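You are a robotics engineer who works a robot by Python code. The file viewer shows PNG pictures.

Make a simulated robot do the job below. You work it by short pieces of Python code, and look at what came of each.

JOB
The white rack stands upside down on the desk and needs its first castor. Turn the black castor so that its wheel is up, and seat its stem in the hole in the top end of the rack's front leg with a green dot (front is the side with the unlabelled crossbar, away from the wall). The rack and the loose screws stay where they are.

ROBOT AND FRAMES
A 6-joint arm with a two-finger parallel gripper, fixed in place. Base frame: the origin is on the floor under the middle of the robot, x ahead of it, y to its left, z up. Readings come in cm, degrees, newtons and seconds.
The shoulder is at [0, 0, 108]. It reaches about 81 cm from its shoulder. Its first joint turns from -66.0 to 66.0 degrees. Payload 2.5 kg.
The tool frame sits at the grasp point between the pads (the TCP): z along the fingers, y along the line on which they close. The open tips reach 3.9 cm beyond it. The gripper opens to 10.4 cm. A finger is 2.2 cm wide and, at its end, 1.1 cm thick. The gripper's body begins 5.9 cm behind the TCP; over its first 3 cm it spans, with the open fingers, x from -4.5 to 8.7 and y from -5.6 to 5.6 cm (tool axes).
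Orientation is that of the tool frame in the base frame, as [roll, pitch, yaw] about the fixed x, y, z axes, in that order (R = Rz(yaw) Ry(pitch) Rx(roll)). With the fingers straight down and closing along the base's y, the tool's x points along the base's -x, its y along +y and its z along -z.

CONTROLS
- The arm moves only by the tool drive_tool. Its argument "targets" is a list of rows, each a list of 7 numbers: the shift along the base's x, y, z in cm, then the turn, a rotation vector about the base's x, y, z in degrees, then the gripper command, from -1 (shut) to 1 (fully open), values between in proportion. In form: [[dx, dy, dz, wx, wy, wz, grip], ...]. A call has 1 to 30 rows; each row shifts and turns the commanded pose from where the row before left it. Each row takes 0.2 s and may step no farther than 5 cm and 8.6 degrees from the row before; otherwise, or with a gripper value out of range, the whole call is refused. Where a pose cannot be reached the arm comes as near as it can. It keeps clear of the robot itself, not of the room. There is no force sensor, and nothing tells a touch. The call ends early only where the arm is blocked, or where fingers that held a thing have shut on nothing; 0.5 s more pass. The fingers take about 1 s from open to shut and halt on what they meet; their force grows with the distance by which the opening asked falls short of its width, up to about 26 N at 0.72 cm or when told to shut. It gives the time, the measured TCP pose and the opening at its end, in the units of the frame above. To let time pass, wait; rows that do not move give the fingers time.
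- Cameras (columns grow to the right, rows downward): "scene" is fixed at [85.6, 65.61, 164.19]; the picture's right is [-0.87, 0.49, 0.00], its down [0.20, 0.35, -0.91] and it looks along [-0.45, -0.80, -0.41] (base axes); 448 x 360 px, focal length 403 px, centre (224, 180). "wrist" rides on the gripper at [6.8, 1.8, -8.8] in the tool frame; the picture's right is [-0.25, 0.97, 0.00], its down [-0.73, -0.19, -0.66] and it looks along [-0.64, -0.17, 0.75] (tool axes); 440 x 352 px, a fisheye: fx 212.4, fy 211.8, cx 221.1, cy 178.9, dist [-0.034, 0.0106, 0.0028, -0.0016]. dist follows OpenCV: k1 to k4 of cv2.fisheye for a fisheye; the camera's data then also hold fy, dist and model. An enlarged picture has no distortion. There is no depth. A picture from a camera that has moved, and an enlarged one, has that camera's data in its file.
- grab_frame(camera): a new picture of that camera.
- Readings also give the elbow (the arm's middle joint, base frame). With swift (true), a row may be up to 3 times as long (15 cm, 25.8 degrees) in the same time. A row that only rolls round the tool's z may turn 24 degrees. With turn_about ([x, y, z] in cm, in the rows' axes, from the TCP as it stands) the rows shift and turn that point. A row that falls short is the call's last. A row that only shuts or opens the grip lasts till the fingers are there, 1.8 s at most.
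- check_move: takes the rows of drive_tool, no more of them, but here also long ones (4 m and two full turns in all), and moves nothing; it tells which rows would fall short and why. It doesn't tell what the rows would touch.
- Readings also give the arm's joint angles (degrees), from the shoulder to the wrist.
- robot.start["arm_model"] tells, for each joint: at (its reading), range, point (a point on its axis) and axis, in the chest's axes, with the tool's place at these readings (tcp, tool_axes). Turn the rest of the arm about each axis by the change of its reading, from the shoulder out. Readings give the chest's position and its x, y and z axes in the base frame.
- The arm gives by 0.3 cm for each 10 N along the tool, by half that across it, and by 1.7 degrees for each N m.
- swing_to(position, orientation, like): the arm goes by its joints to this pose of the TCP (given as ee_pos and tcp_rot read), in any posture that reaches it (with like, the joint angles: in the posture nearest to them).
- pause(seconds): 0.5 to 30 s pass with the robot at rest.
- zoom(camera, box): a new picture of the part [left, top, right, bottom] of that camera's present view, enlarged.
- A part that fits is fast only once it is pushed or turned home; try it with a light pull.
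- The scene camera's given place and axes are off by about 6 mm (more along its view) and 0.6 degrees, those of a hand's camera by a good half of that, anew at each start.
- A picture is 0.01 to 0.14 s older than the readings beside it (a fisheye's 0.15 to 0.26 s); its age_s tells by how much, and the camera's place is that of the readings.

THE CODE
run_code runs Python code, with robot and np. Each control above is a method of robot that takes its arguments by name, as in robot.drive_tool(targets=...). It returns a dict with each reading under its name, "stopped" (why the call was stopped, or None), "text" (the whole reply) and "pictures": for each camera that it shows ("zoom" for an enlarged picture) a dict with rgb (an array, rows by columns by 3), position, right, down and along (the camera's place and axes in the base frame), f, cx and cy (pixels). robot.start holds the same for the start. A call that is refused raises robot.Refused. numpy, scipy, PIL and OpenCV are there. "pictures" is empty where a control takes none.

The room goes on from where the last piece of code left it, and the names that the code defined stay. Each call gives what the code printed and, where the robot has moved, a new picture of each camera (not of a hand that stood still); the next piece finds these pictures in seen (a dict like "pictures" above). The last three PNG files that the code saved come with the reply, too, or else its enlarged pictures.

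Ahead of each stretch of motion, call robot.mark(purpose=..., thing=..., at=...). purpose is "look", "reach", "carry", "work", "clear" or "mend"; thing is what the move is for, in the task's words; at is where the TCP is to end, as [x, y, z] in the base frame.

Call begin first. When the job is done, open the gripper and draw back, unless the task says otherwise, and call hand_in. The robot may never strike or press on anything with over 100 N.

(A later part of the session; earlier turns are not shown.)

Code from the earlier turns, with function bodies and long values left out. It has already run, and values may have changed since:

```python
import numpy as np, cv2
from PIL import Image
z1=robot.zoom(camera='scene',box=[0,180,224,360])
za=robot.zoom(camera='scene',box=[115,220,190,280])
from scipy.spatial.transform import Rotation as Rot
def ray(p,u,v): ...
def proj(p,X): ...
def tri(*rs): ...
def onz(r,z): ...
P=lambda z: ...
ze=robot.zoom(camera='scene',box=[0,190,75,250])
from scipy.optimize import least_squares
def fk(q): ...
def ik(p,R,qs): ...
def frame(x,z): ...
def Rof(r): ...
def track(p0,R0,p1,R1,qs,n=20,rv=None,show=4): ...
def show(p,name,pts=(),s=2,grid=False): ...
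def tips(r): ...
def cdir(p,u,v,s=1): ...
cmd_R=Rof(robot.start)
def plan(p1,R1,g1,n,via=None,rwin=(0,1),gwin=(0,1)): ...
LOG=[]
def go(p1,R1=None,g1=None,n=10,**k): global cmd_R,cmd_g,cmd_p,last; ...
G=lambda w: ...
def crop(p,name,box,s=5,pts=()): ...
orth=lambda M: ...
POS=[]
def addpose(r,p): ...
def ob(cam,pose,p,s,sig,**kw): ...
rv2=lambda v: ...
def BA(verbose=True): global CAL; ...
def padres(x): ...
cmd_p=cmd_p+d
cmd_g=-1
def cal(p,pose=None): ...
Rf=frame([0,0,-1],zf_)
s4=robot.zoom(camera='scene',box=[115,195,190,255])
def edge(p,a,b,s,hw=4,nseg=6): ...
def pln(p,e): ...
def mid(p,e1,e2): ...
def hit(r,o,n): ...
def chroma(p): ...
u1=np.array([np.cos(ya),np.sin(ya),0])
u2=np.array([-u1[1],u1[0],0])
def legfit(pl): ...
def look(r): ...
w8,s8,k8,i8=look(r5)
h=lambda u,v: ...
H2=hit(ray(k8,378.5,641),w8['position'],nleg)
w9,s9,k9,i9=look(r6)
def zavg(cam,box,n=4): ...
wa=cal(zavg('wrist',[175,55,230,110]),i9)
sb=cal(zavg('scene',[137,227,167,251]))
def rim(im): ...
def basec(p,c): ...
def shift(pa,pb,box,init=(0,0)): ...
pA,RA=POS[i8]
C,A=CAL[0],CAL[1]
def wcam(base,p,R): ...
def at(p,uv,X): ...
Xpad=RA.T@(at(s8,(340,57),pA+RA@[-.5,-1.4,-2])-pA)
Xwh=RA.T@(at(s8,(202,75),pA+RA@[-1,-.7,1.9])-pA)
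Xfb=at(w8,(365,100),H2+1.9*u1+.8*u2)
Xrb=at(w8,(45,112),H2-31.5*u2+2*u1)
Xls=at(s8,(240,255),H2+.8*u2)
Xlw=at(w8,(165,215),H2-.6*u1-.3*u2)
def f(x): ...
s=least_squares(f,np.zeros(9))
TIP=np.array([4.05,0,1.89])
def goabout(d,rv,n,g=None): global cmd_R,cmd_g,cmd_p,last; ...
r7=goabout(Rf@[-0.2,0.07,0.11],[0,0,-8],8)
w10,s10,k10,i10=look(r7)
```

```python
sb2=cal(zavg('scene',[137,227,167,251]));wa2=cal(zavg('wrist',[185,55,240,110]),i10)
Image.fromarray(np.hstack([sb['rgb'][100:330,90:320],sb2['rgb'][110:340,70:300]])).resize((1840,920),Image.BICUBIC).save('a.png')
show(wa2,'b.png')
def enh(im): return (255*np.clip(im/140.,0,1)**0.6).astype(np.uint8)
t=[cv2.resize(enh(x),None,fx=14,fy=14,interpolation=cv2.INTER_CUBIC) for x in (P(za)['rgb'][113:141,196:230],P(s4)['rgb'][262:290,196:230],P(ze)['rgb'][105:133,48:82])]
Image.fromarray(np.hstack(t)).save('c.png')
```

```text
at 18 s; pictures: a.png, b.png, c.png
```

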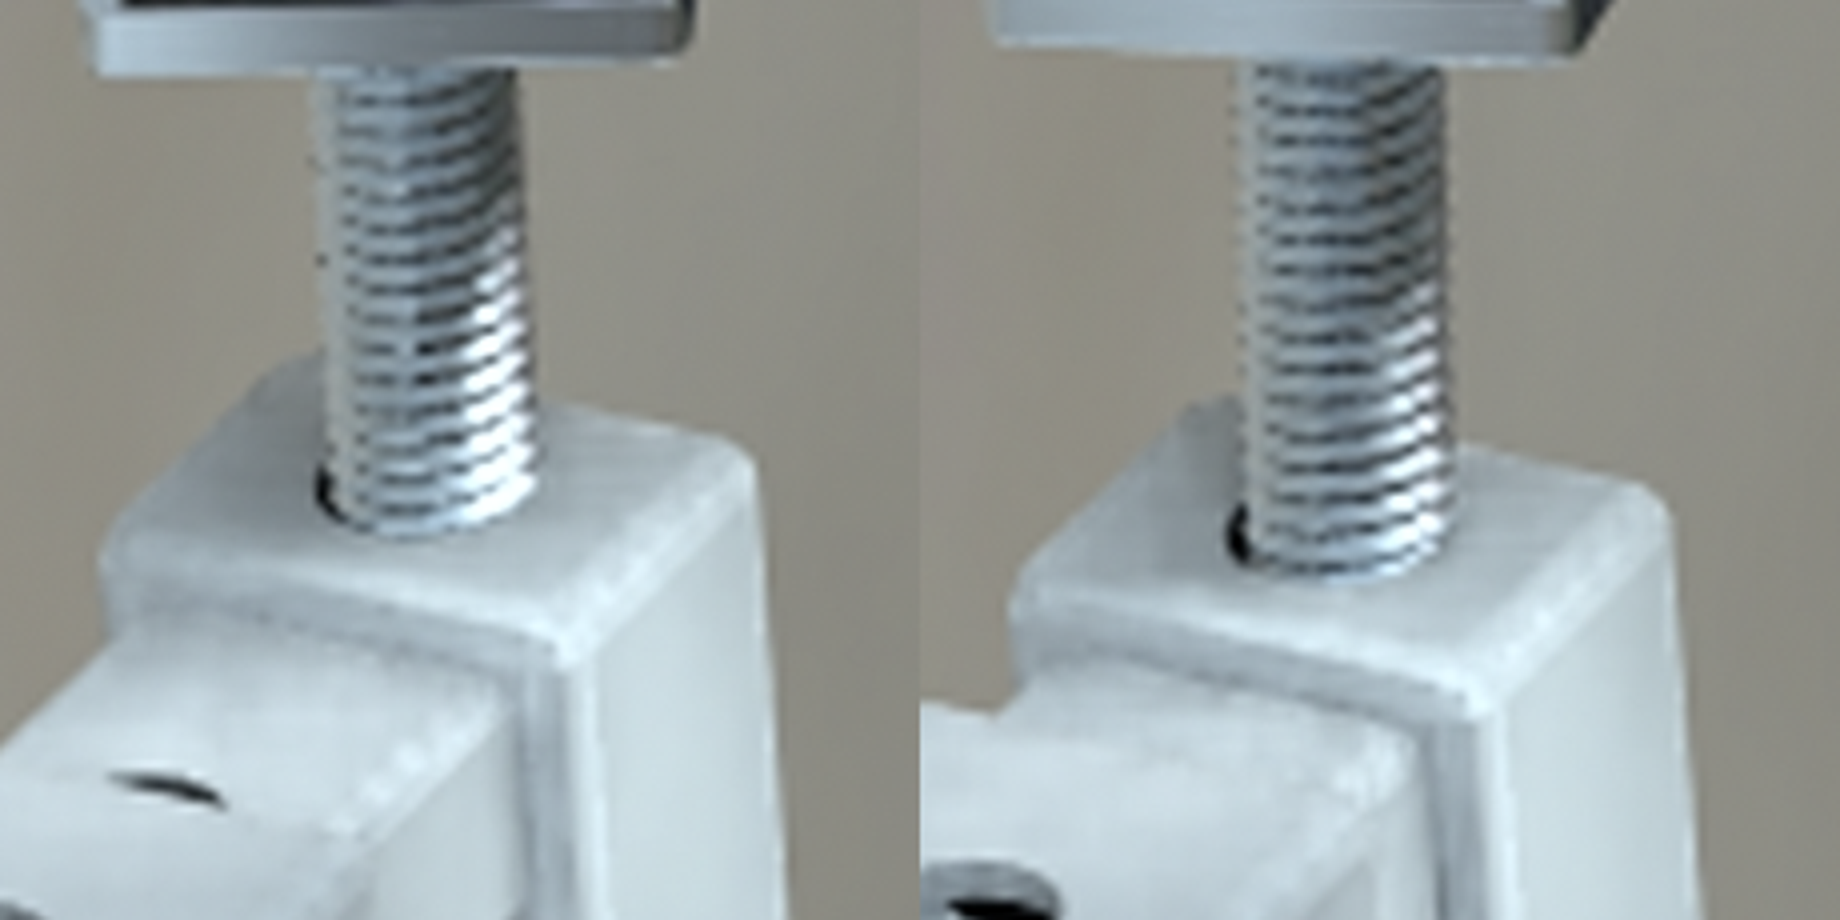

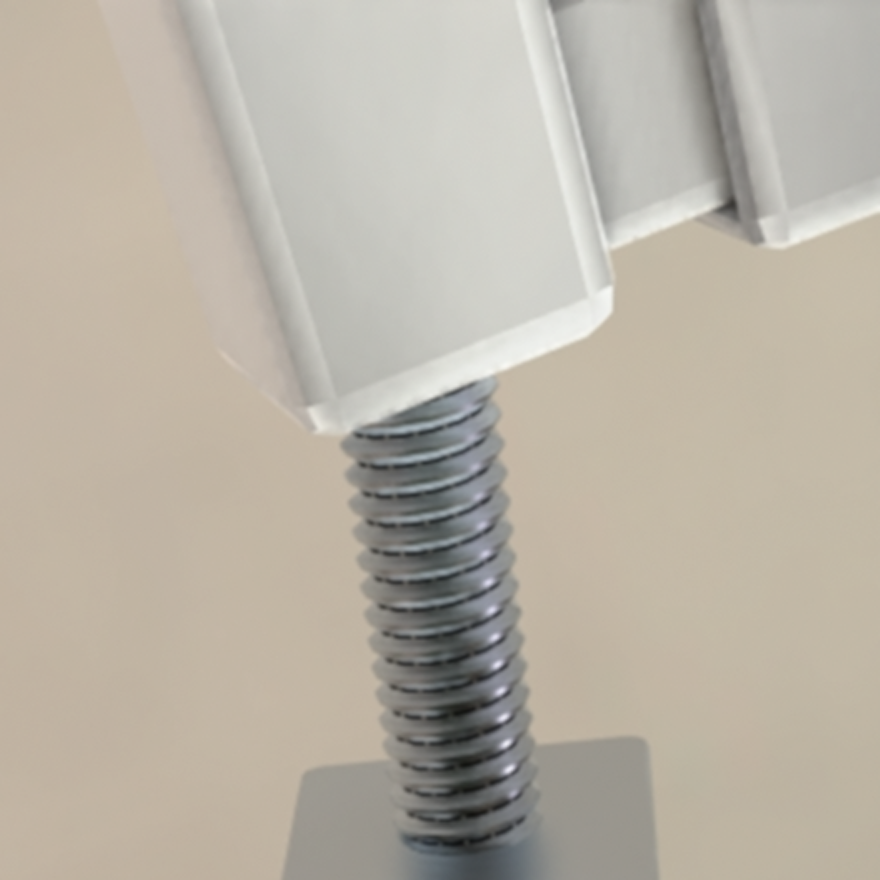

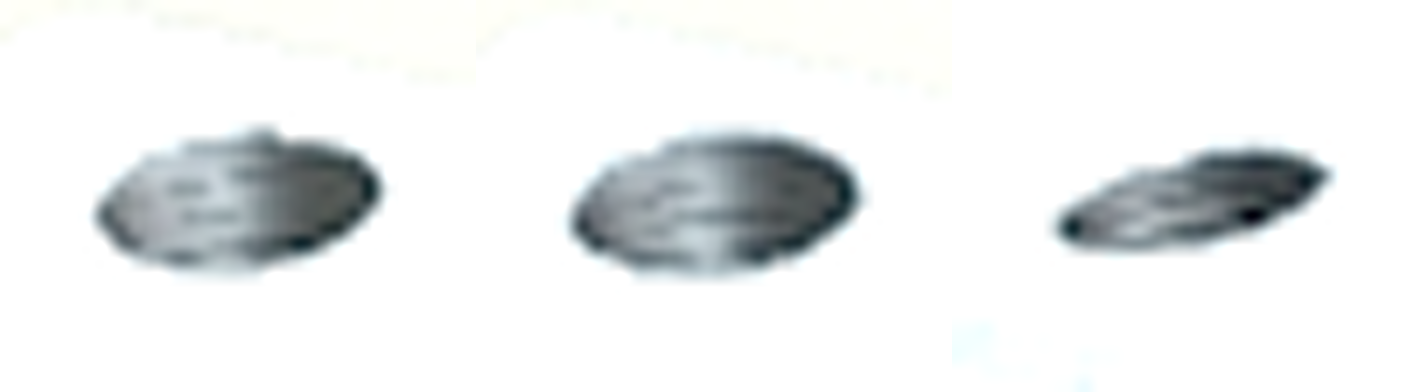

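```python
robot.mark(purpose='mend',thing='black castor',at=[float(v) for v in cmd_p+[0,0,0.55]])
r8=goabout([0,0,0.55],[0,0,0],10)
w11,s11,k11,i11=look(r8)
```

```text
None 19.9 [65.18, 8.12, 131.41] 2.75 [-22.2, 42.7, 0.0, 50.9, -110.2, 64.8, 76.9]
err tool [ 0.098 -0.08   0.013] [ 0.129 -0.158  0.068] [-0.2   -0.096  0.027]
pose 8 [ 65.232   8.144 131.39 ] [65.18, 8.12, 131.41] [-0.016  0.052 -0.173]
at 20 s; pictures: scene, wrist, a.png, b.png
```

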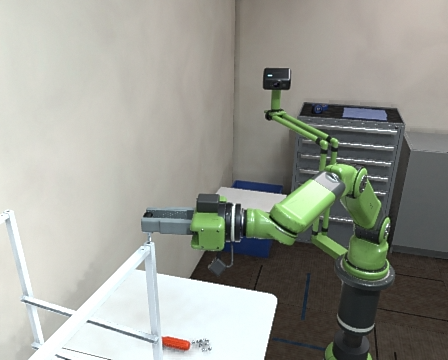

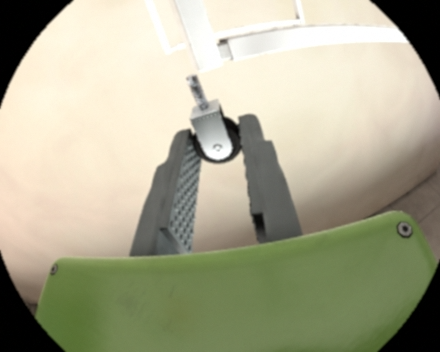

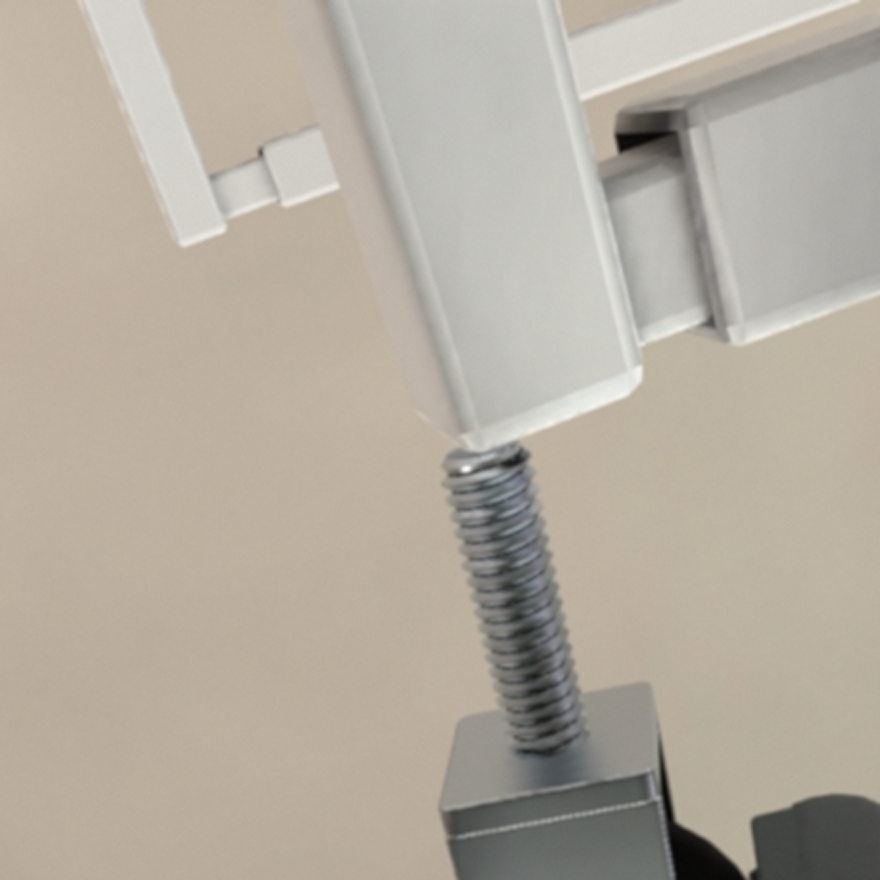

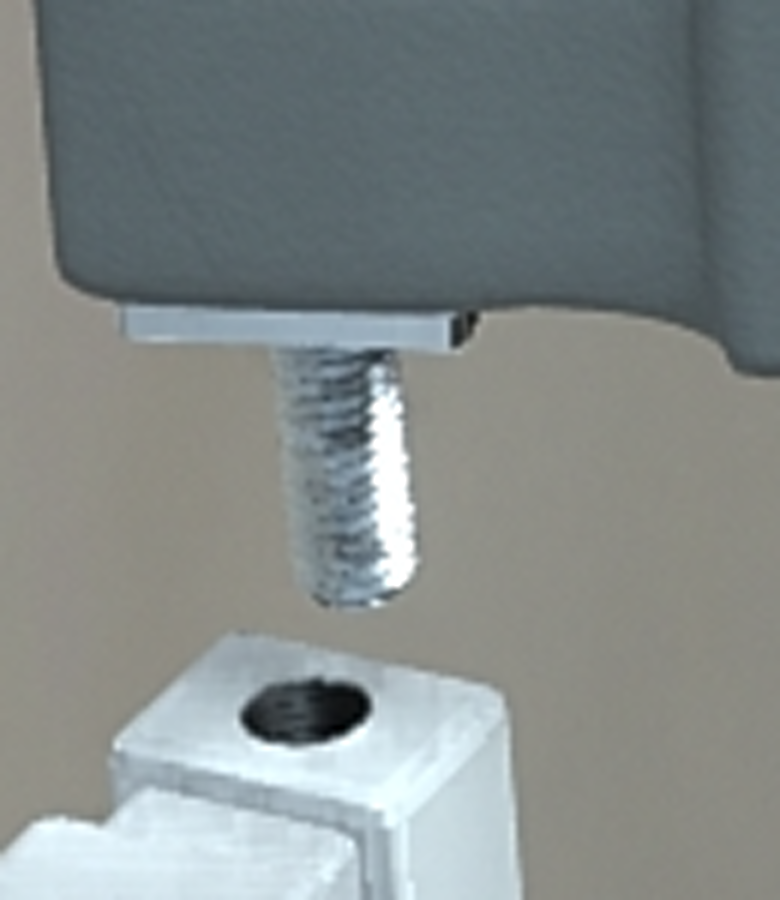

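```python
r9=robot.pause(seconds=2)
def forkx(p):
    return shift(w8,p,(222,385,312,435),(0,0))
for i in range(3):
    print(forkx(P(robot.zoom(camera='wrist',box=[155,35,245,125]))))
w12,s12,k12,i12=look(r9)
zz2=robot.zoom(camera='scene',box=[0,180,224,360])
for nm,b in (('rear top',(8,52,40,80)),('rear mid',(38,222,75,250)),('rear low',(60,315,95,342)),('front top',(292,114,316,128)),('front mid',(295,300,322,312))):
    print(nm,shift(P(z1),P(zz2),b,(-2,2)))
Image.fromarray(np.hstack([P(z1)['rgb'],P(zz2)['rgb']])).resize((1792,720),Image.BICUBIC).save('c.png')
```

```text
(array([ 0.014, -0.232], dtype=float32), 0.972)
(array([ 0.03 , -0.228], dtype=float32), 0.971)
(array([ 0.025, -0.226], dtype=float32), 0.971)
pose 9 [ 65.231   8.152 131.379] [65.18, 8.12, 131.4] [-0.024  0.05  -0.077]
rear top (array([-5.448,  3.006], dtype=float32), 0.974)
rear mid (array([-2.919,  2.588], dtype=float32), 0.984)
rear low (array([-1.708,  1.638], dtype=float32), 0.99)
front top (array([-3.894,  3.906], dtype=float32), 0.759)
front mid (array([-1.773,  3.375], dtype=float32), 0.959)
at 23 s; pictures: scene, wrist, a.png, b.png, c.png
```

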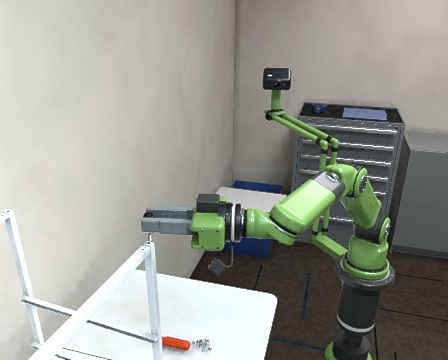

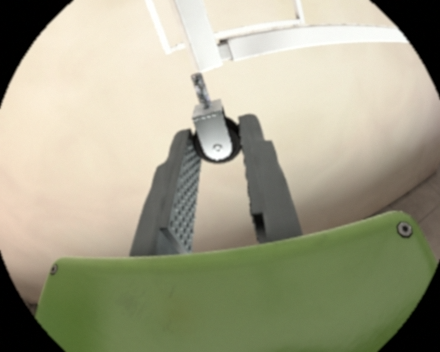

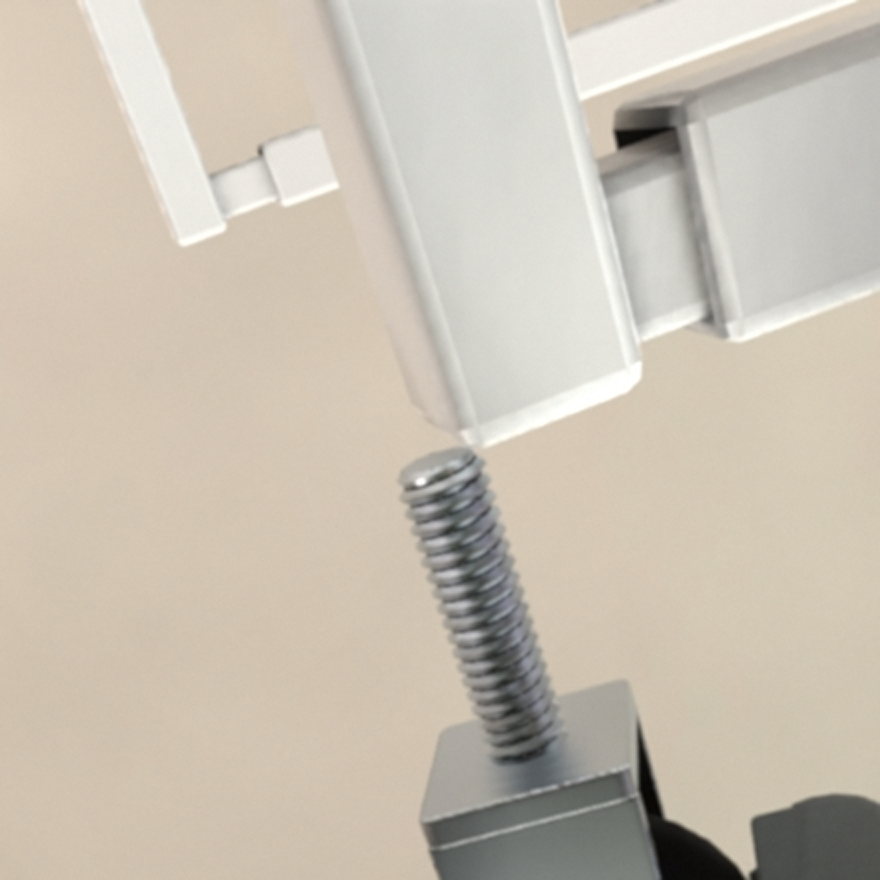

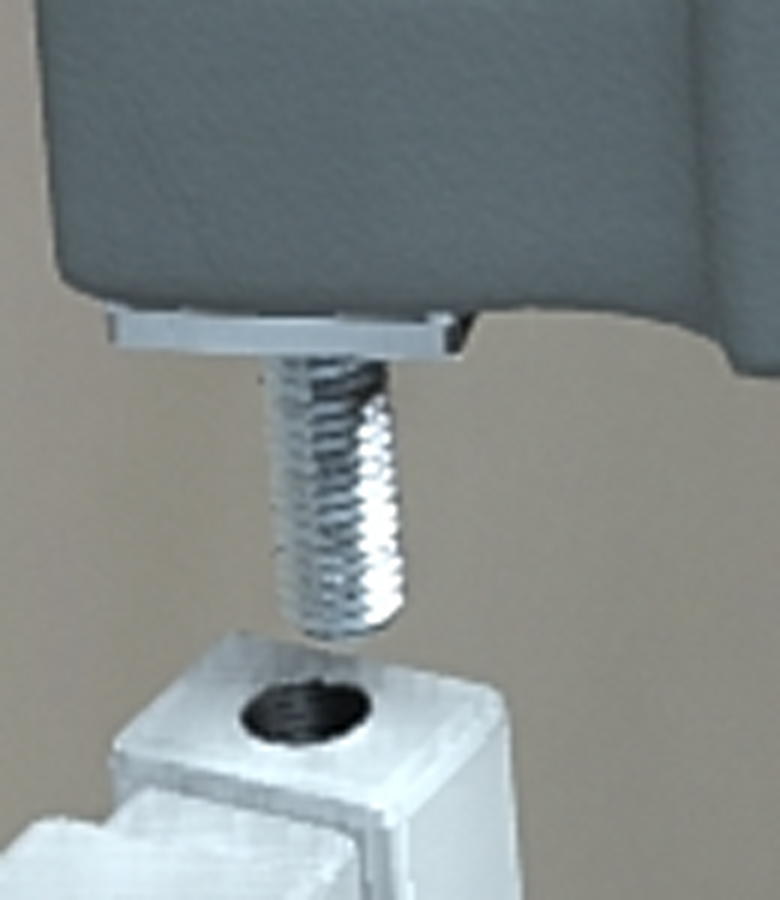

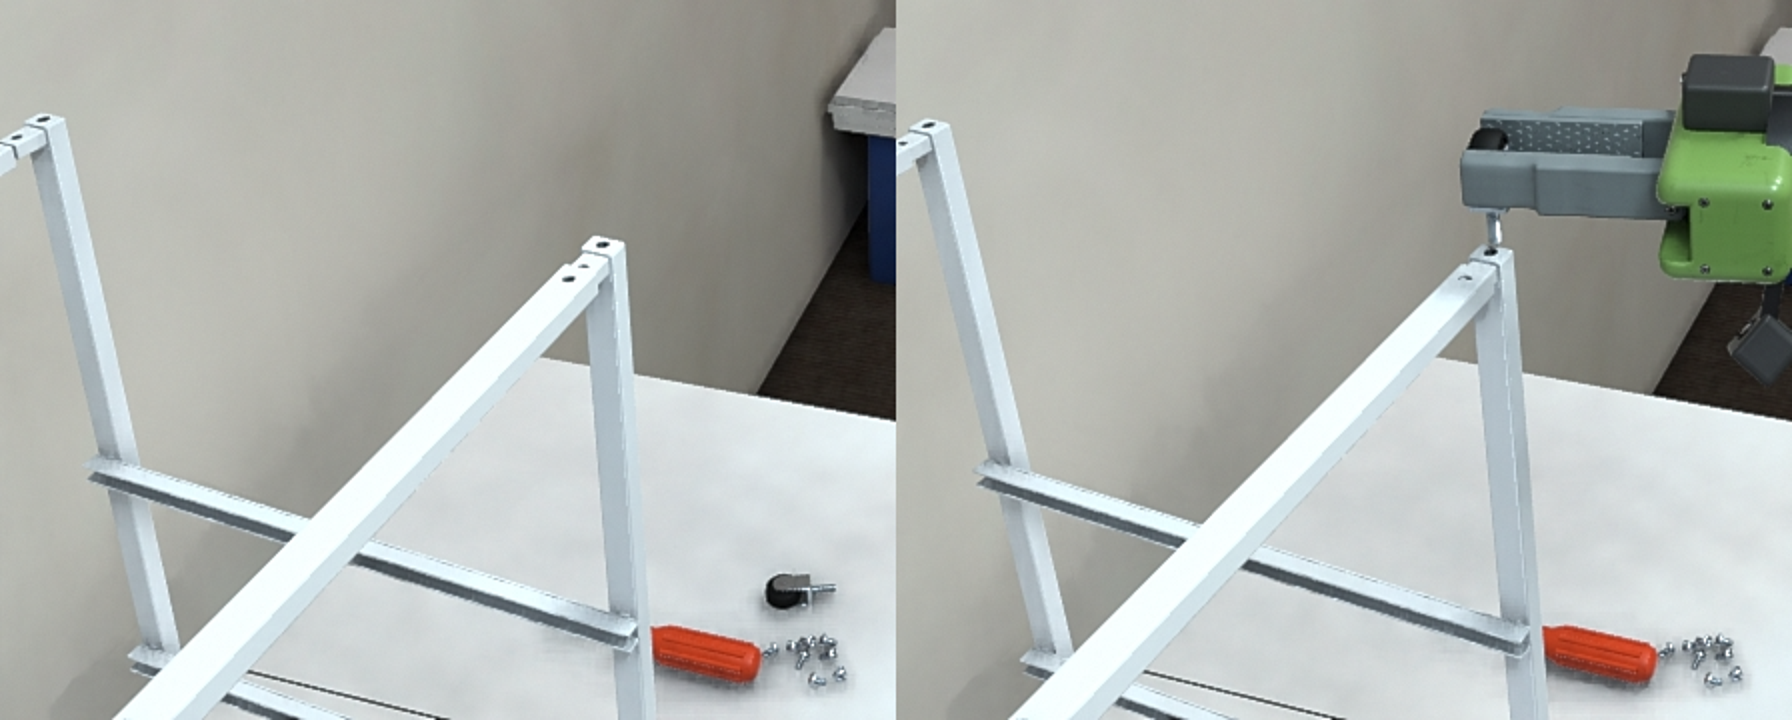

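```python
# stem axis plane in the wrist picture (fork plumb) and leg centre plane
def legplane(wv,L,Rr,Happrox):
    o,dl=ray(wv,*h(*L));_,dr=ray(wv,*h(*Rr));out=[]
    nl=np.cross(dl,[0,0,1]);nl/=np.linalg.norm(nl);nr=np.cross(dr,[0,0,1]);nr/=np.linalg.norm(nr)
    sup=lambda n:(.6-.12)*abs(n@u1)+(.775-.12)*abs(n@u2)+.12
    n=nl/sup(nl)+nr/sup(nr);return n/np.linalg.norm(n)
def offset(wv,kk,L,Rr,hole,sL,sR,stem=((399,500),(478,715),(487,468),(557,700)),tip=(437,467)):
    nleg=legplane(wv,L,Rr,None)
    nst=mid(wv,(h(*stem[0]),h(*stem[1])),(h(*stem[2]),h(*stem[3])));nss=mid(kk,sL,sR)
    Hx=hit(ray(kk,*hole),wv['position'],nleg);T=hit(ray(wv,*h(*tip)),kk['position'],nss)
    M=np.array([nst,nss,[0,0,1]]);T=np.linalg.solve(M,[nst@wv['position'],nss@kk['position'],T[2]])
    ax=np.cross(nst,nss);ax/=np.linalg.norm(ax)
    print('H',Hx,'H-T',Hx-T,'tool',cmd_R.T@(Hx-T),'axis tool',cmd_R.T@ax);return Hx-T
offset(w8,k8,(306,430),(548,378),(378.5,641),((293,370),(313,600)),((420,360),(438,595)))
d12=offset(w12,k12,(411,403),(642,364),(305.5,712),((260,380),(279,595)),((387,370),(406,595)))
```

```text
H [ 66.562   7.257 127.137] H-T [ 0.009  0.021 -0.193] tool [ 0.193  0.023 -0.004] axis tool [-1.     0.014 -0.   ]
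H [ 67.08    7.669 127.123] H-T [ 0.384  0.495 -0.179] tool [0.179 0.624 0.053] axis tool [-1.     0.014  0.003]
at 23 s; pictures: none, as the robot has not moved
```

```python
d=np.array([d12[0],d12[1],-0.06])
robot.mark(purpose='mend',thing='black castor',at=[float(v) for v in cmd_p+d])
goabout(d,[0,0,0],8);r10=robot.pause(seconds=1)
w13,s13,k13,i13=look(r10);print(forkx(w13))
```

```text
None 24.4 [65.69, 8.65, 131.36] 2.75 [-22.6, 44.5, 0.0, 47.6, -109.2, 65.2, 74.9]
err tool [0.088 0.018 0.099] [ 0.157 -0.033  0.089] [-0.    -0.085  0.053]
pose 10 [ 65.607   8.745 131.288] [65.68, 8.65, 131.36] [0.085 0.044 0.096]
(array([ 0.369, -0.324], dtype=float32), 0.973)
at 25 s; pictures: scene, wrist, a.png, b.png
```

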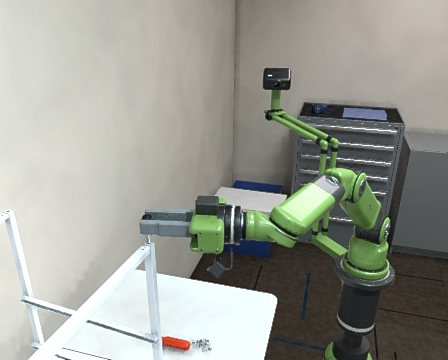

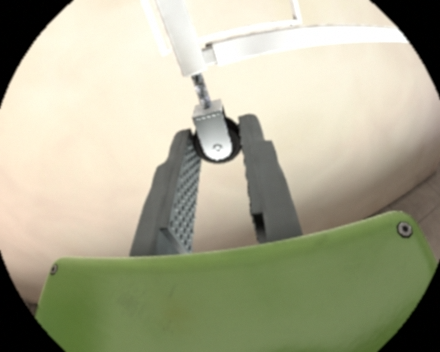

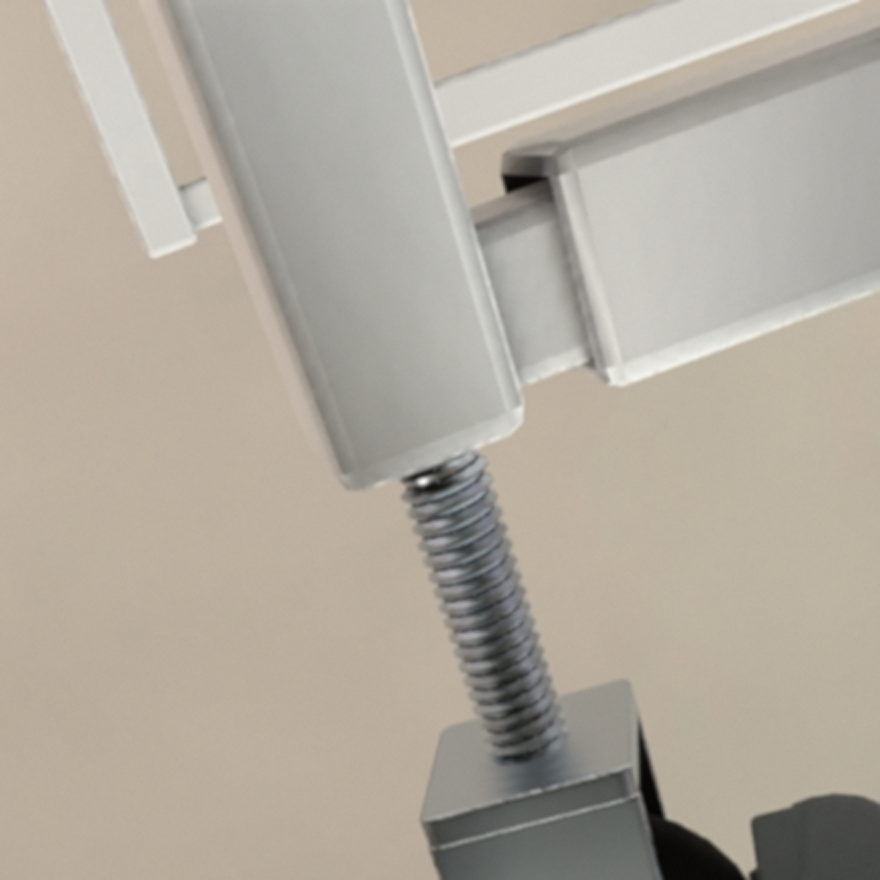

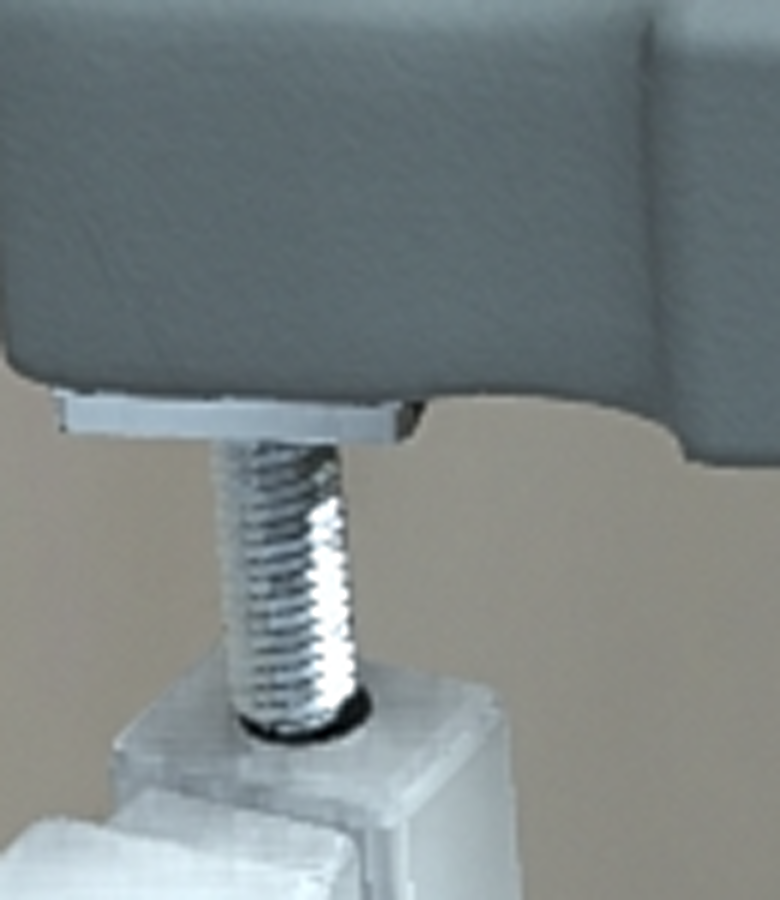

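```python
d13=offset(w13,k13,(311,447),(523,407),(305.5,712),((210,460),(229,680)),((340,460),(358,680)))
def rect(p,c,W=2.4,Hh_=(-1.5,2.2),res=300):
    # upright, metric view in the vertical plane through c that faces the camera
    v=c-p['position'];v[2]=0;v/=np.linalg.norm(v);e=np.array([v[1],-v[0],0])
    xs=np.arange(-W/2*res,W/2*res+1)/res;zs=np.arange(Hh_[1]*res,Hh_[0]*res,-1)/res
    X=c+xs[None,:,None]*e+zs[:,None,None]*np.array([0,0,1.]);d=X-p['position'];zz=d@p['along']
    mu=(p['f']*(d@p['right'])/zz+p['cx']).astype(np.float32);mv=(p['f']*(d@p['down'])/zz+p['cy']).astype(np.float32)
    return cv2.remap(np.ascontiguousarray(p['rgb']),mu,mv,cv2.INTER_CUBIC),xs,zs,e
Hc=np.array([67.08,7.67,127.12])
def fine(i):
    wv=cal(zavg('wrist',[172,48,232,108],5),i);sv=cal(zavg('scene',[135,227,165,251],5))
    p,R=POS[i];T=p+R@[4.05,-.02,1.89]
    a,xs,zs,ew=rect(wv,T);b,_,_,es=rect(sv,Hc.copy())
    for im in (a,b):
        im[::12,360]=(255,0,0);im[660,::12]=(255,0,0)
    Image.fromarray(np.hstack([a,b])).save('c.png');print('e wrist',ew,'e scene',es)
    return a,b,ew,es
fa,fb,ew,es=fine(i13)
```

```text
H [ 67.083   7.678 127.129] H-T [-0.061 -0.049 -0.11 ] tool [ 0.11  -0.074 -0.024] axis tool [-1.     0.014 -0.001]
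e wrist [-0.679 -0.735  0.   ] e scene [-0.955  0.298  0.   ]
at 25 s; pictures: c.png
```

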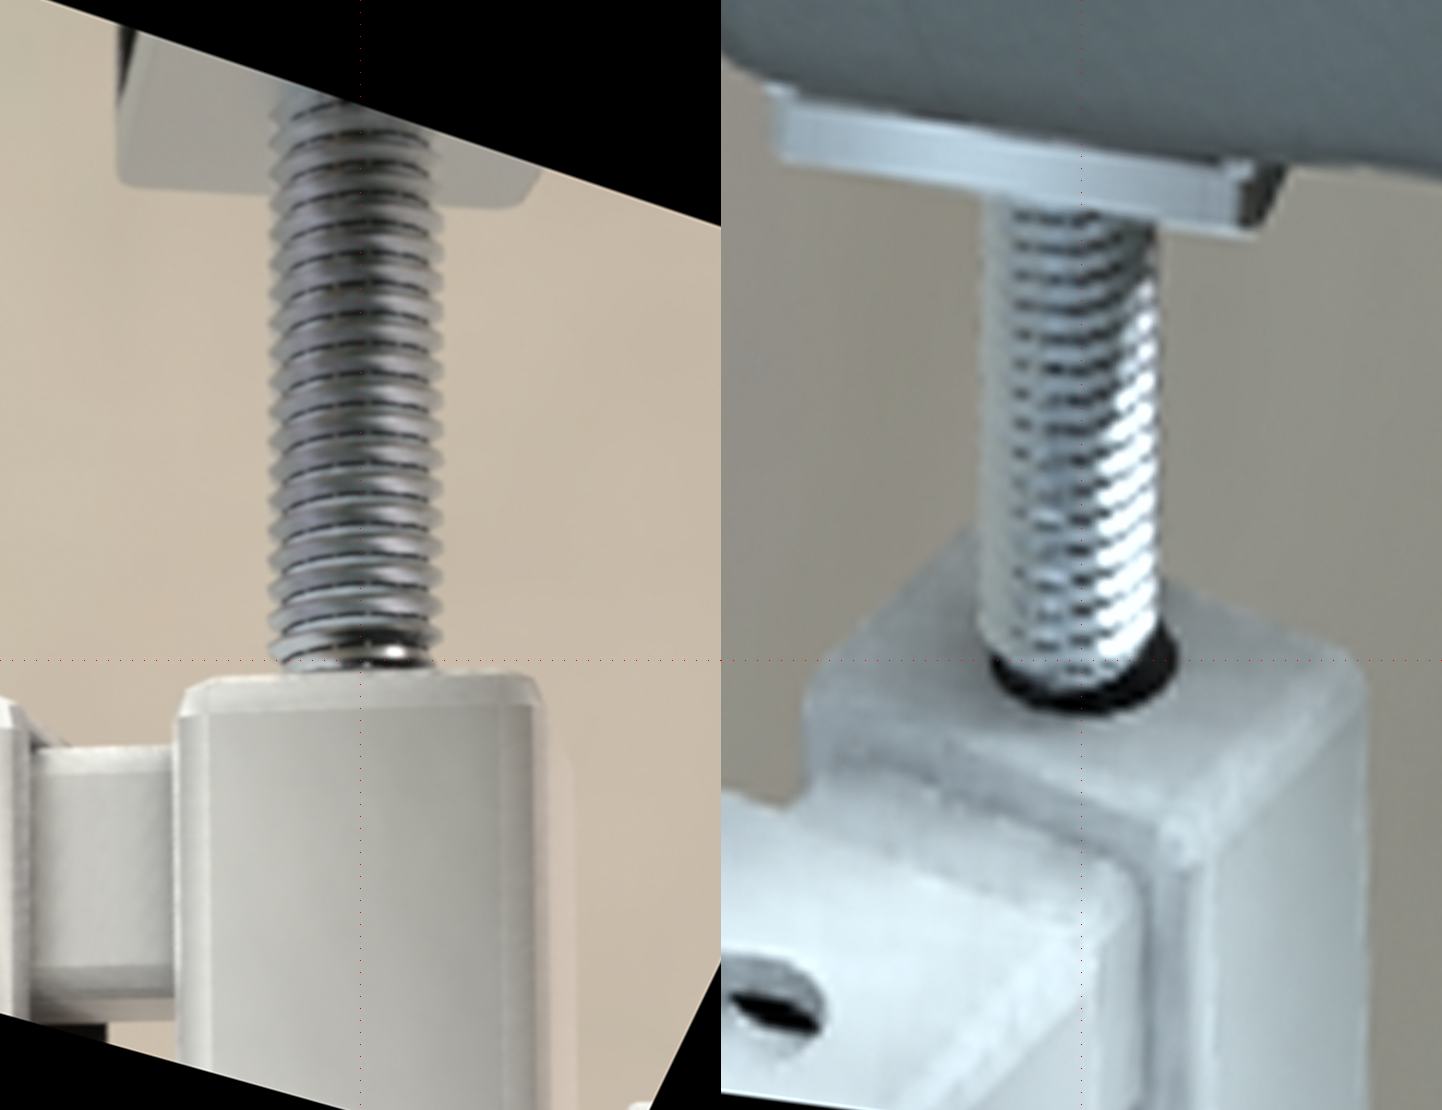

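```python
def solve_d(a,b): return np.r_[np.linalg.solve(np.array([ew[:2],es[:2]]),[a,b]),0]
d=solve_d(0.095,0.046)+[0,0,-0.04];print(d)
r11=goabout(d,[0,0,0],5)
i14=addpose(r11,P(robot.zoom(camera='wrist',box=[155,35,245,125])))
fa,fb,ew,es=fine(i14)
```

```text
[-0.069 -0.066 -0.04 ]
None 26.7 [65.45, 8.44, 131.42] 2.75 [-22.6, 43.8, 0.0, 48.9, -109.7, 65.1, 75.7]
err tool [-0.012 -0.196  0.034] [ 0.061 -0.108 -0.03 ] [-0.    -0.081  0.059]
pose 11 [ 65.622   8.549 131.354] [65.45, 8.44, 131.42] [-0.11   0.077  0.099]
e wrist [-0.677 -0.736  0.   ] e scene [-0.955  0.298  0.   ]
at 27 s; pictures: scene, wrist, c.png
```

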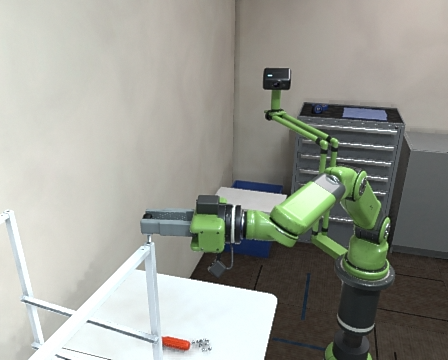

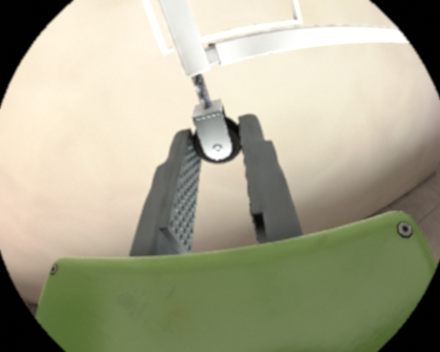

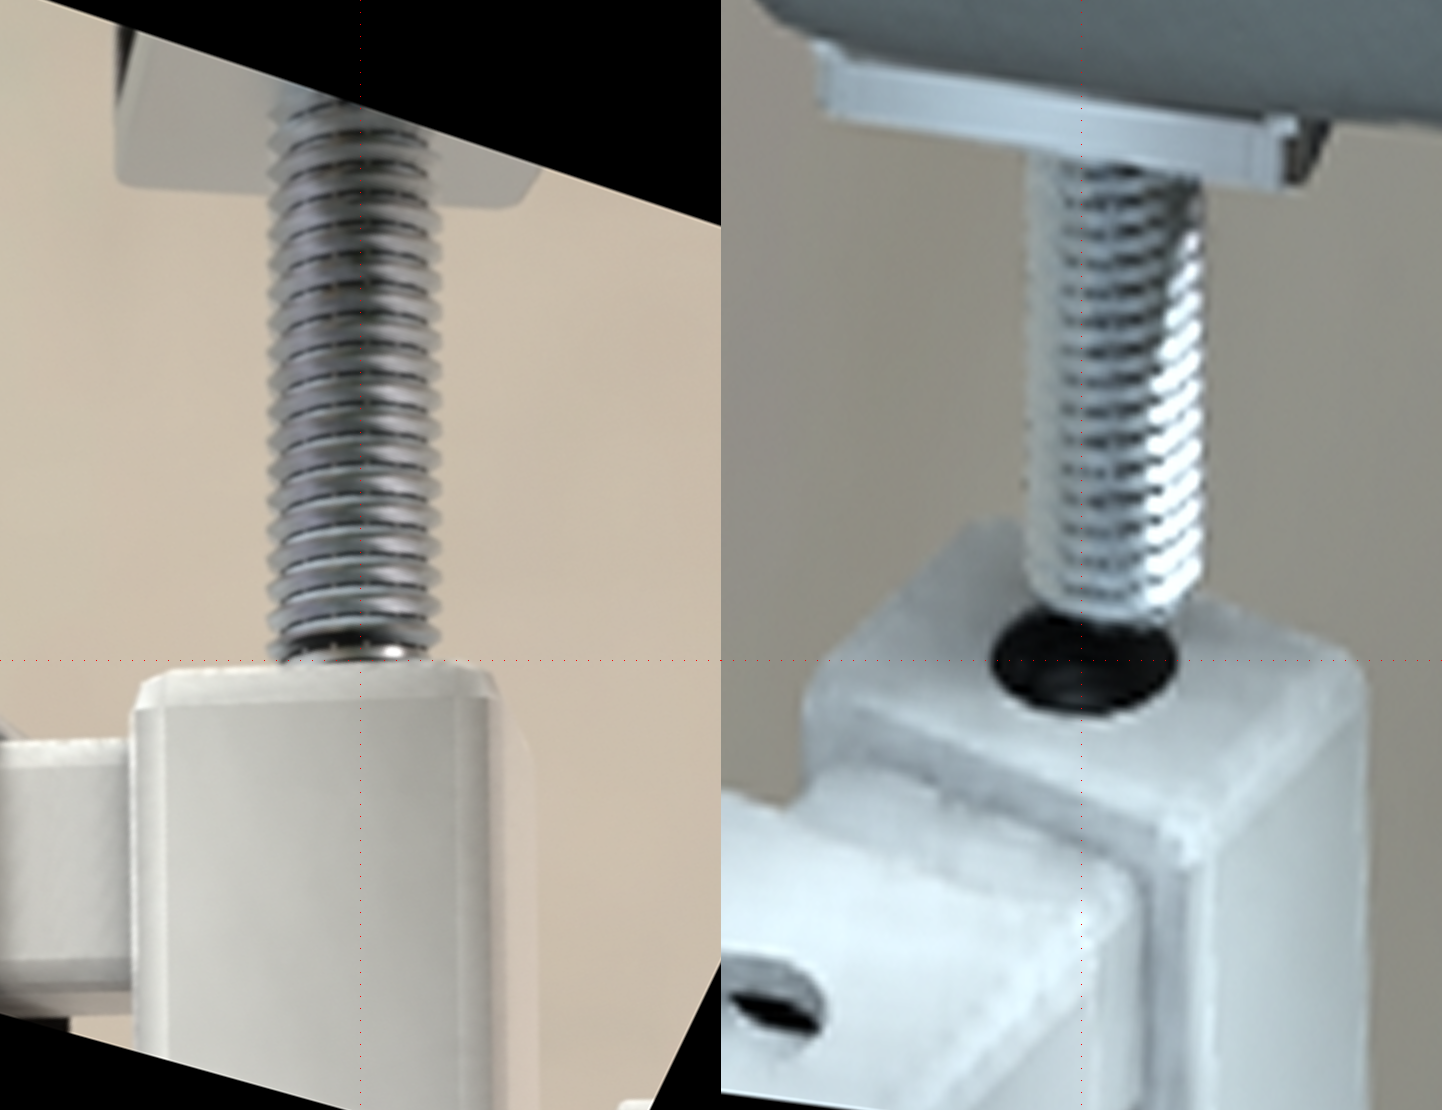

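```python
r12=robot.pause(seconds=0.7);print(r12['text'])
i15=addpose(r12,P(robot.zoom(camera='wrist',box=[155,35,245,125])))
fa,fb,ew,es=fine(i15)
```

```text
time: 27.5
ee_pos: [65.46, 8.45, 131.39]
tcp_rot: [28.9, 90.0, -3.9]
width: 2.75
joint angles: [-22.6, 43.8, 0.0, 48.9, -109.7, 65.1, 75.7]
elbow: [23.04, 9.31, 129.86]
chest position: [0.01, -0.08, 107.94]
chest axes: [[1.0, 0.0, 0.0], [0.0, 1.0, 0.0], [0.0, 0.0, 1.0]]
pose 12 [ 65.626   8.549 131.331] [65.46, 8.45, 131.39] [-0.123  0.025 -0.115]
e wrist [-0.676 -0.737  0.   ] e scene [-0.955  0.298  0.   ]
at 27 s; pictures: scene, wrist, c.png
```

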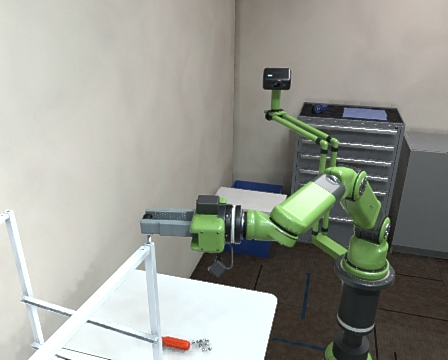

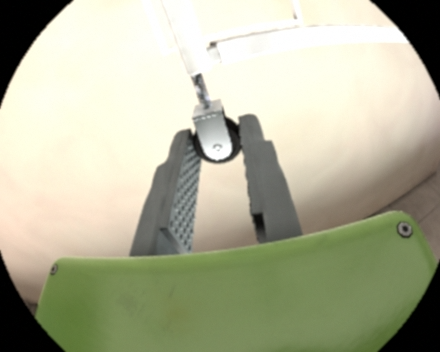

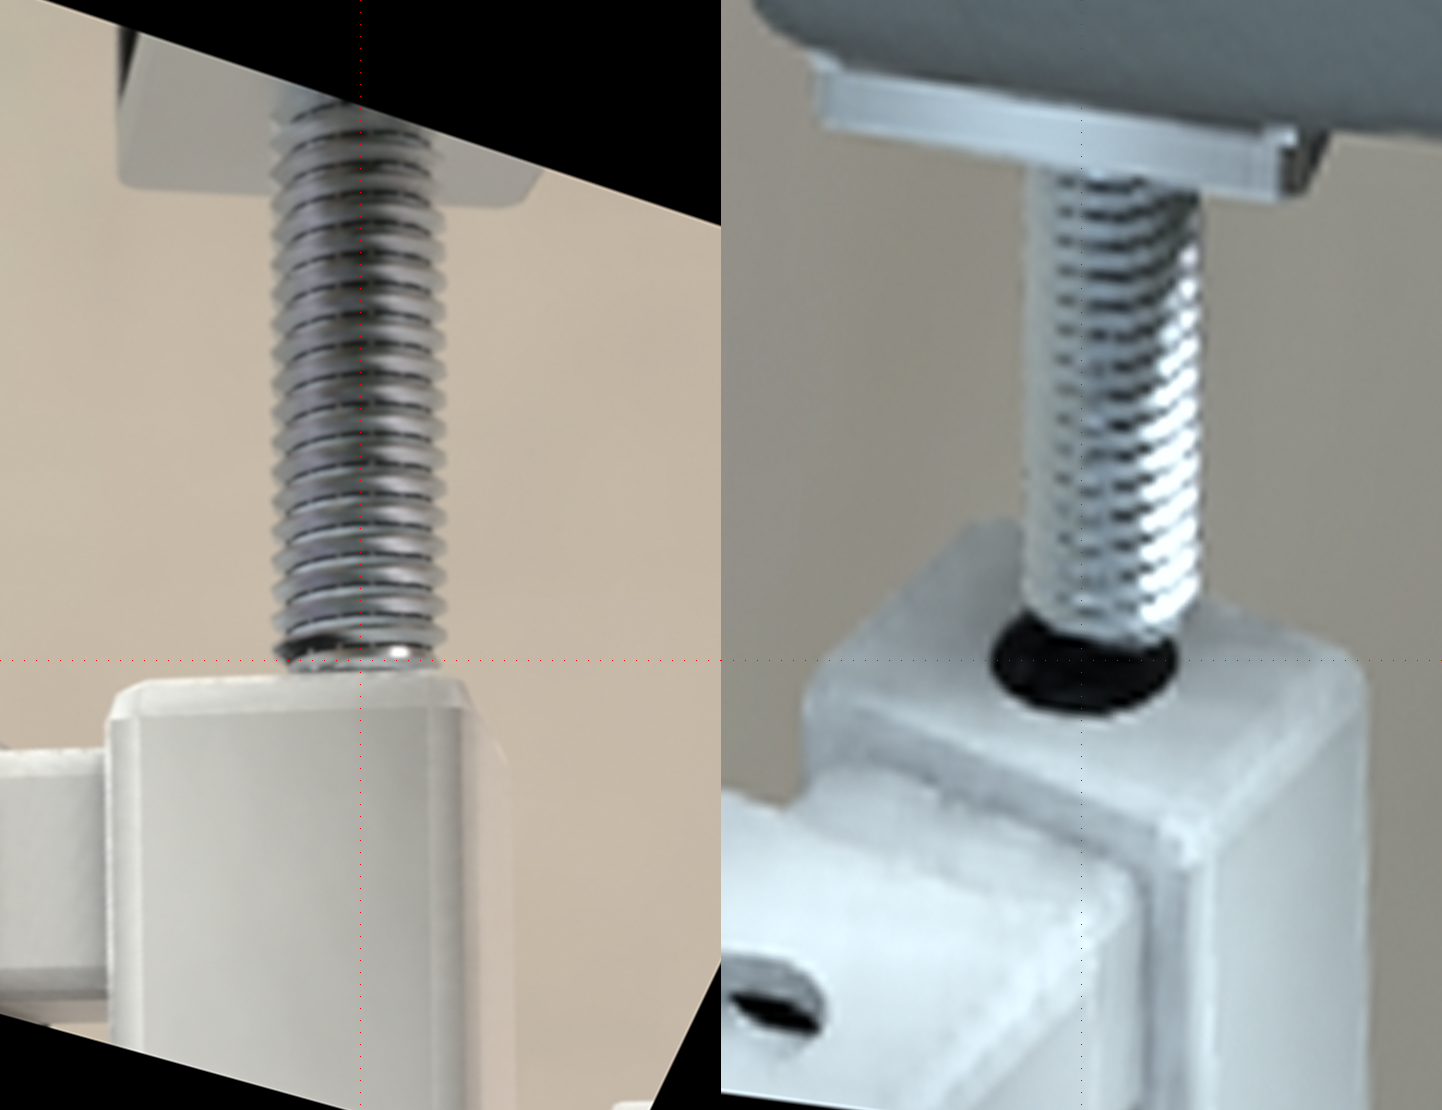

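```python
def rect2(wv,sv,i,Hs,dy=0):
    p,R=POS[i];T=p+R@[4.05,-.02+dy,1.89]
    a,_,_,_=rect(wv,T);b,_,_,_=rect(sv,np.array(Hs,float))
    for im in (a,b):
        im[::12,360]=(255,0,0);im[660,::12]=(255,0,0)
    return np.hstack([a,b])
hs=np.array([(378.5+.5)/6-.5+150,(641+.5)/6-.5+140])+[-2.689,3.371]
Image.fromarray(rect2(wa,sb,i9,onz(ray(s9,*hs),127.12),.2)).save('a.png')
Image.fromarray(rect2(wa2,sb2,i10,Hc,.65)).save('b.png')
Image.fromarray(rect2(w8,s8,i8,onz(ray(k8,378.5,641),127.12))).save('c.png')
```

```text
at 27 s; pictures: a.png, b.png, c.png
```

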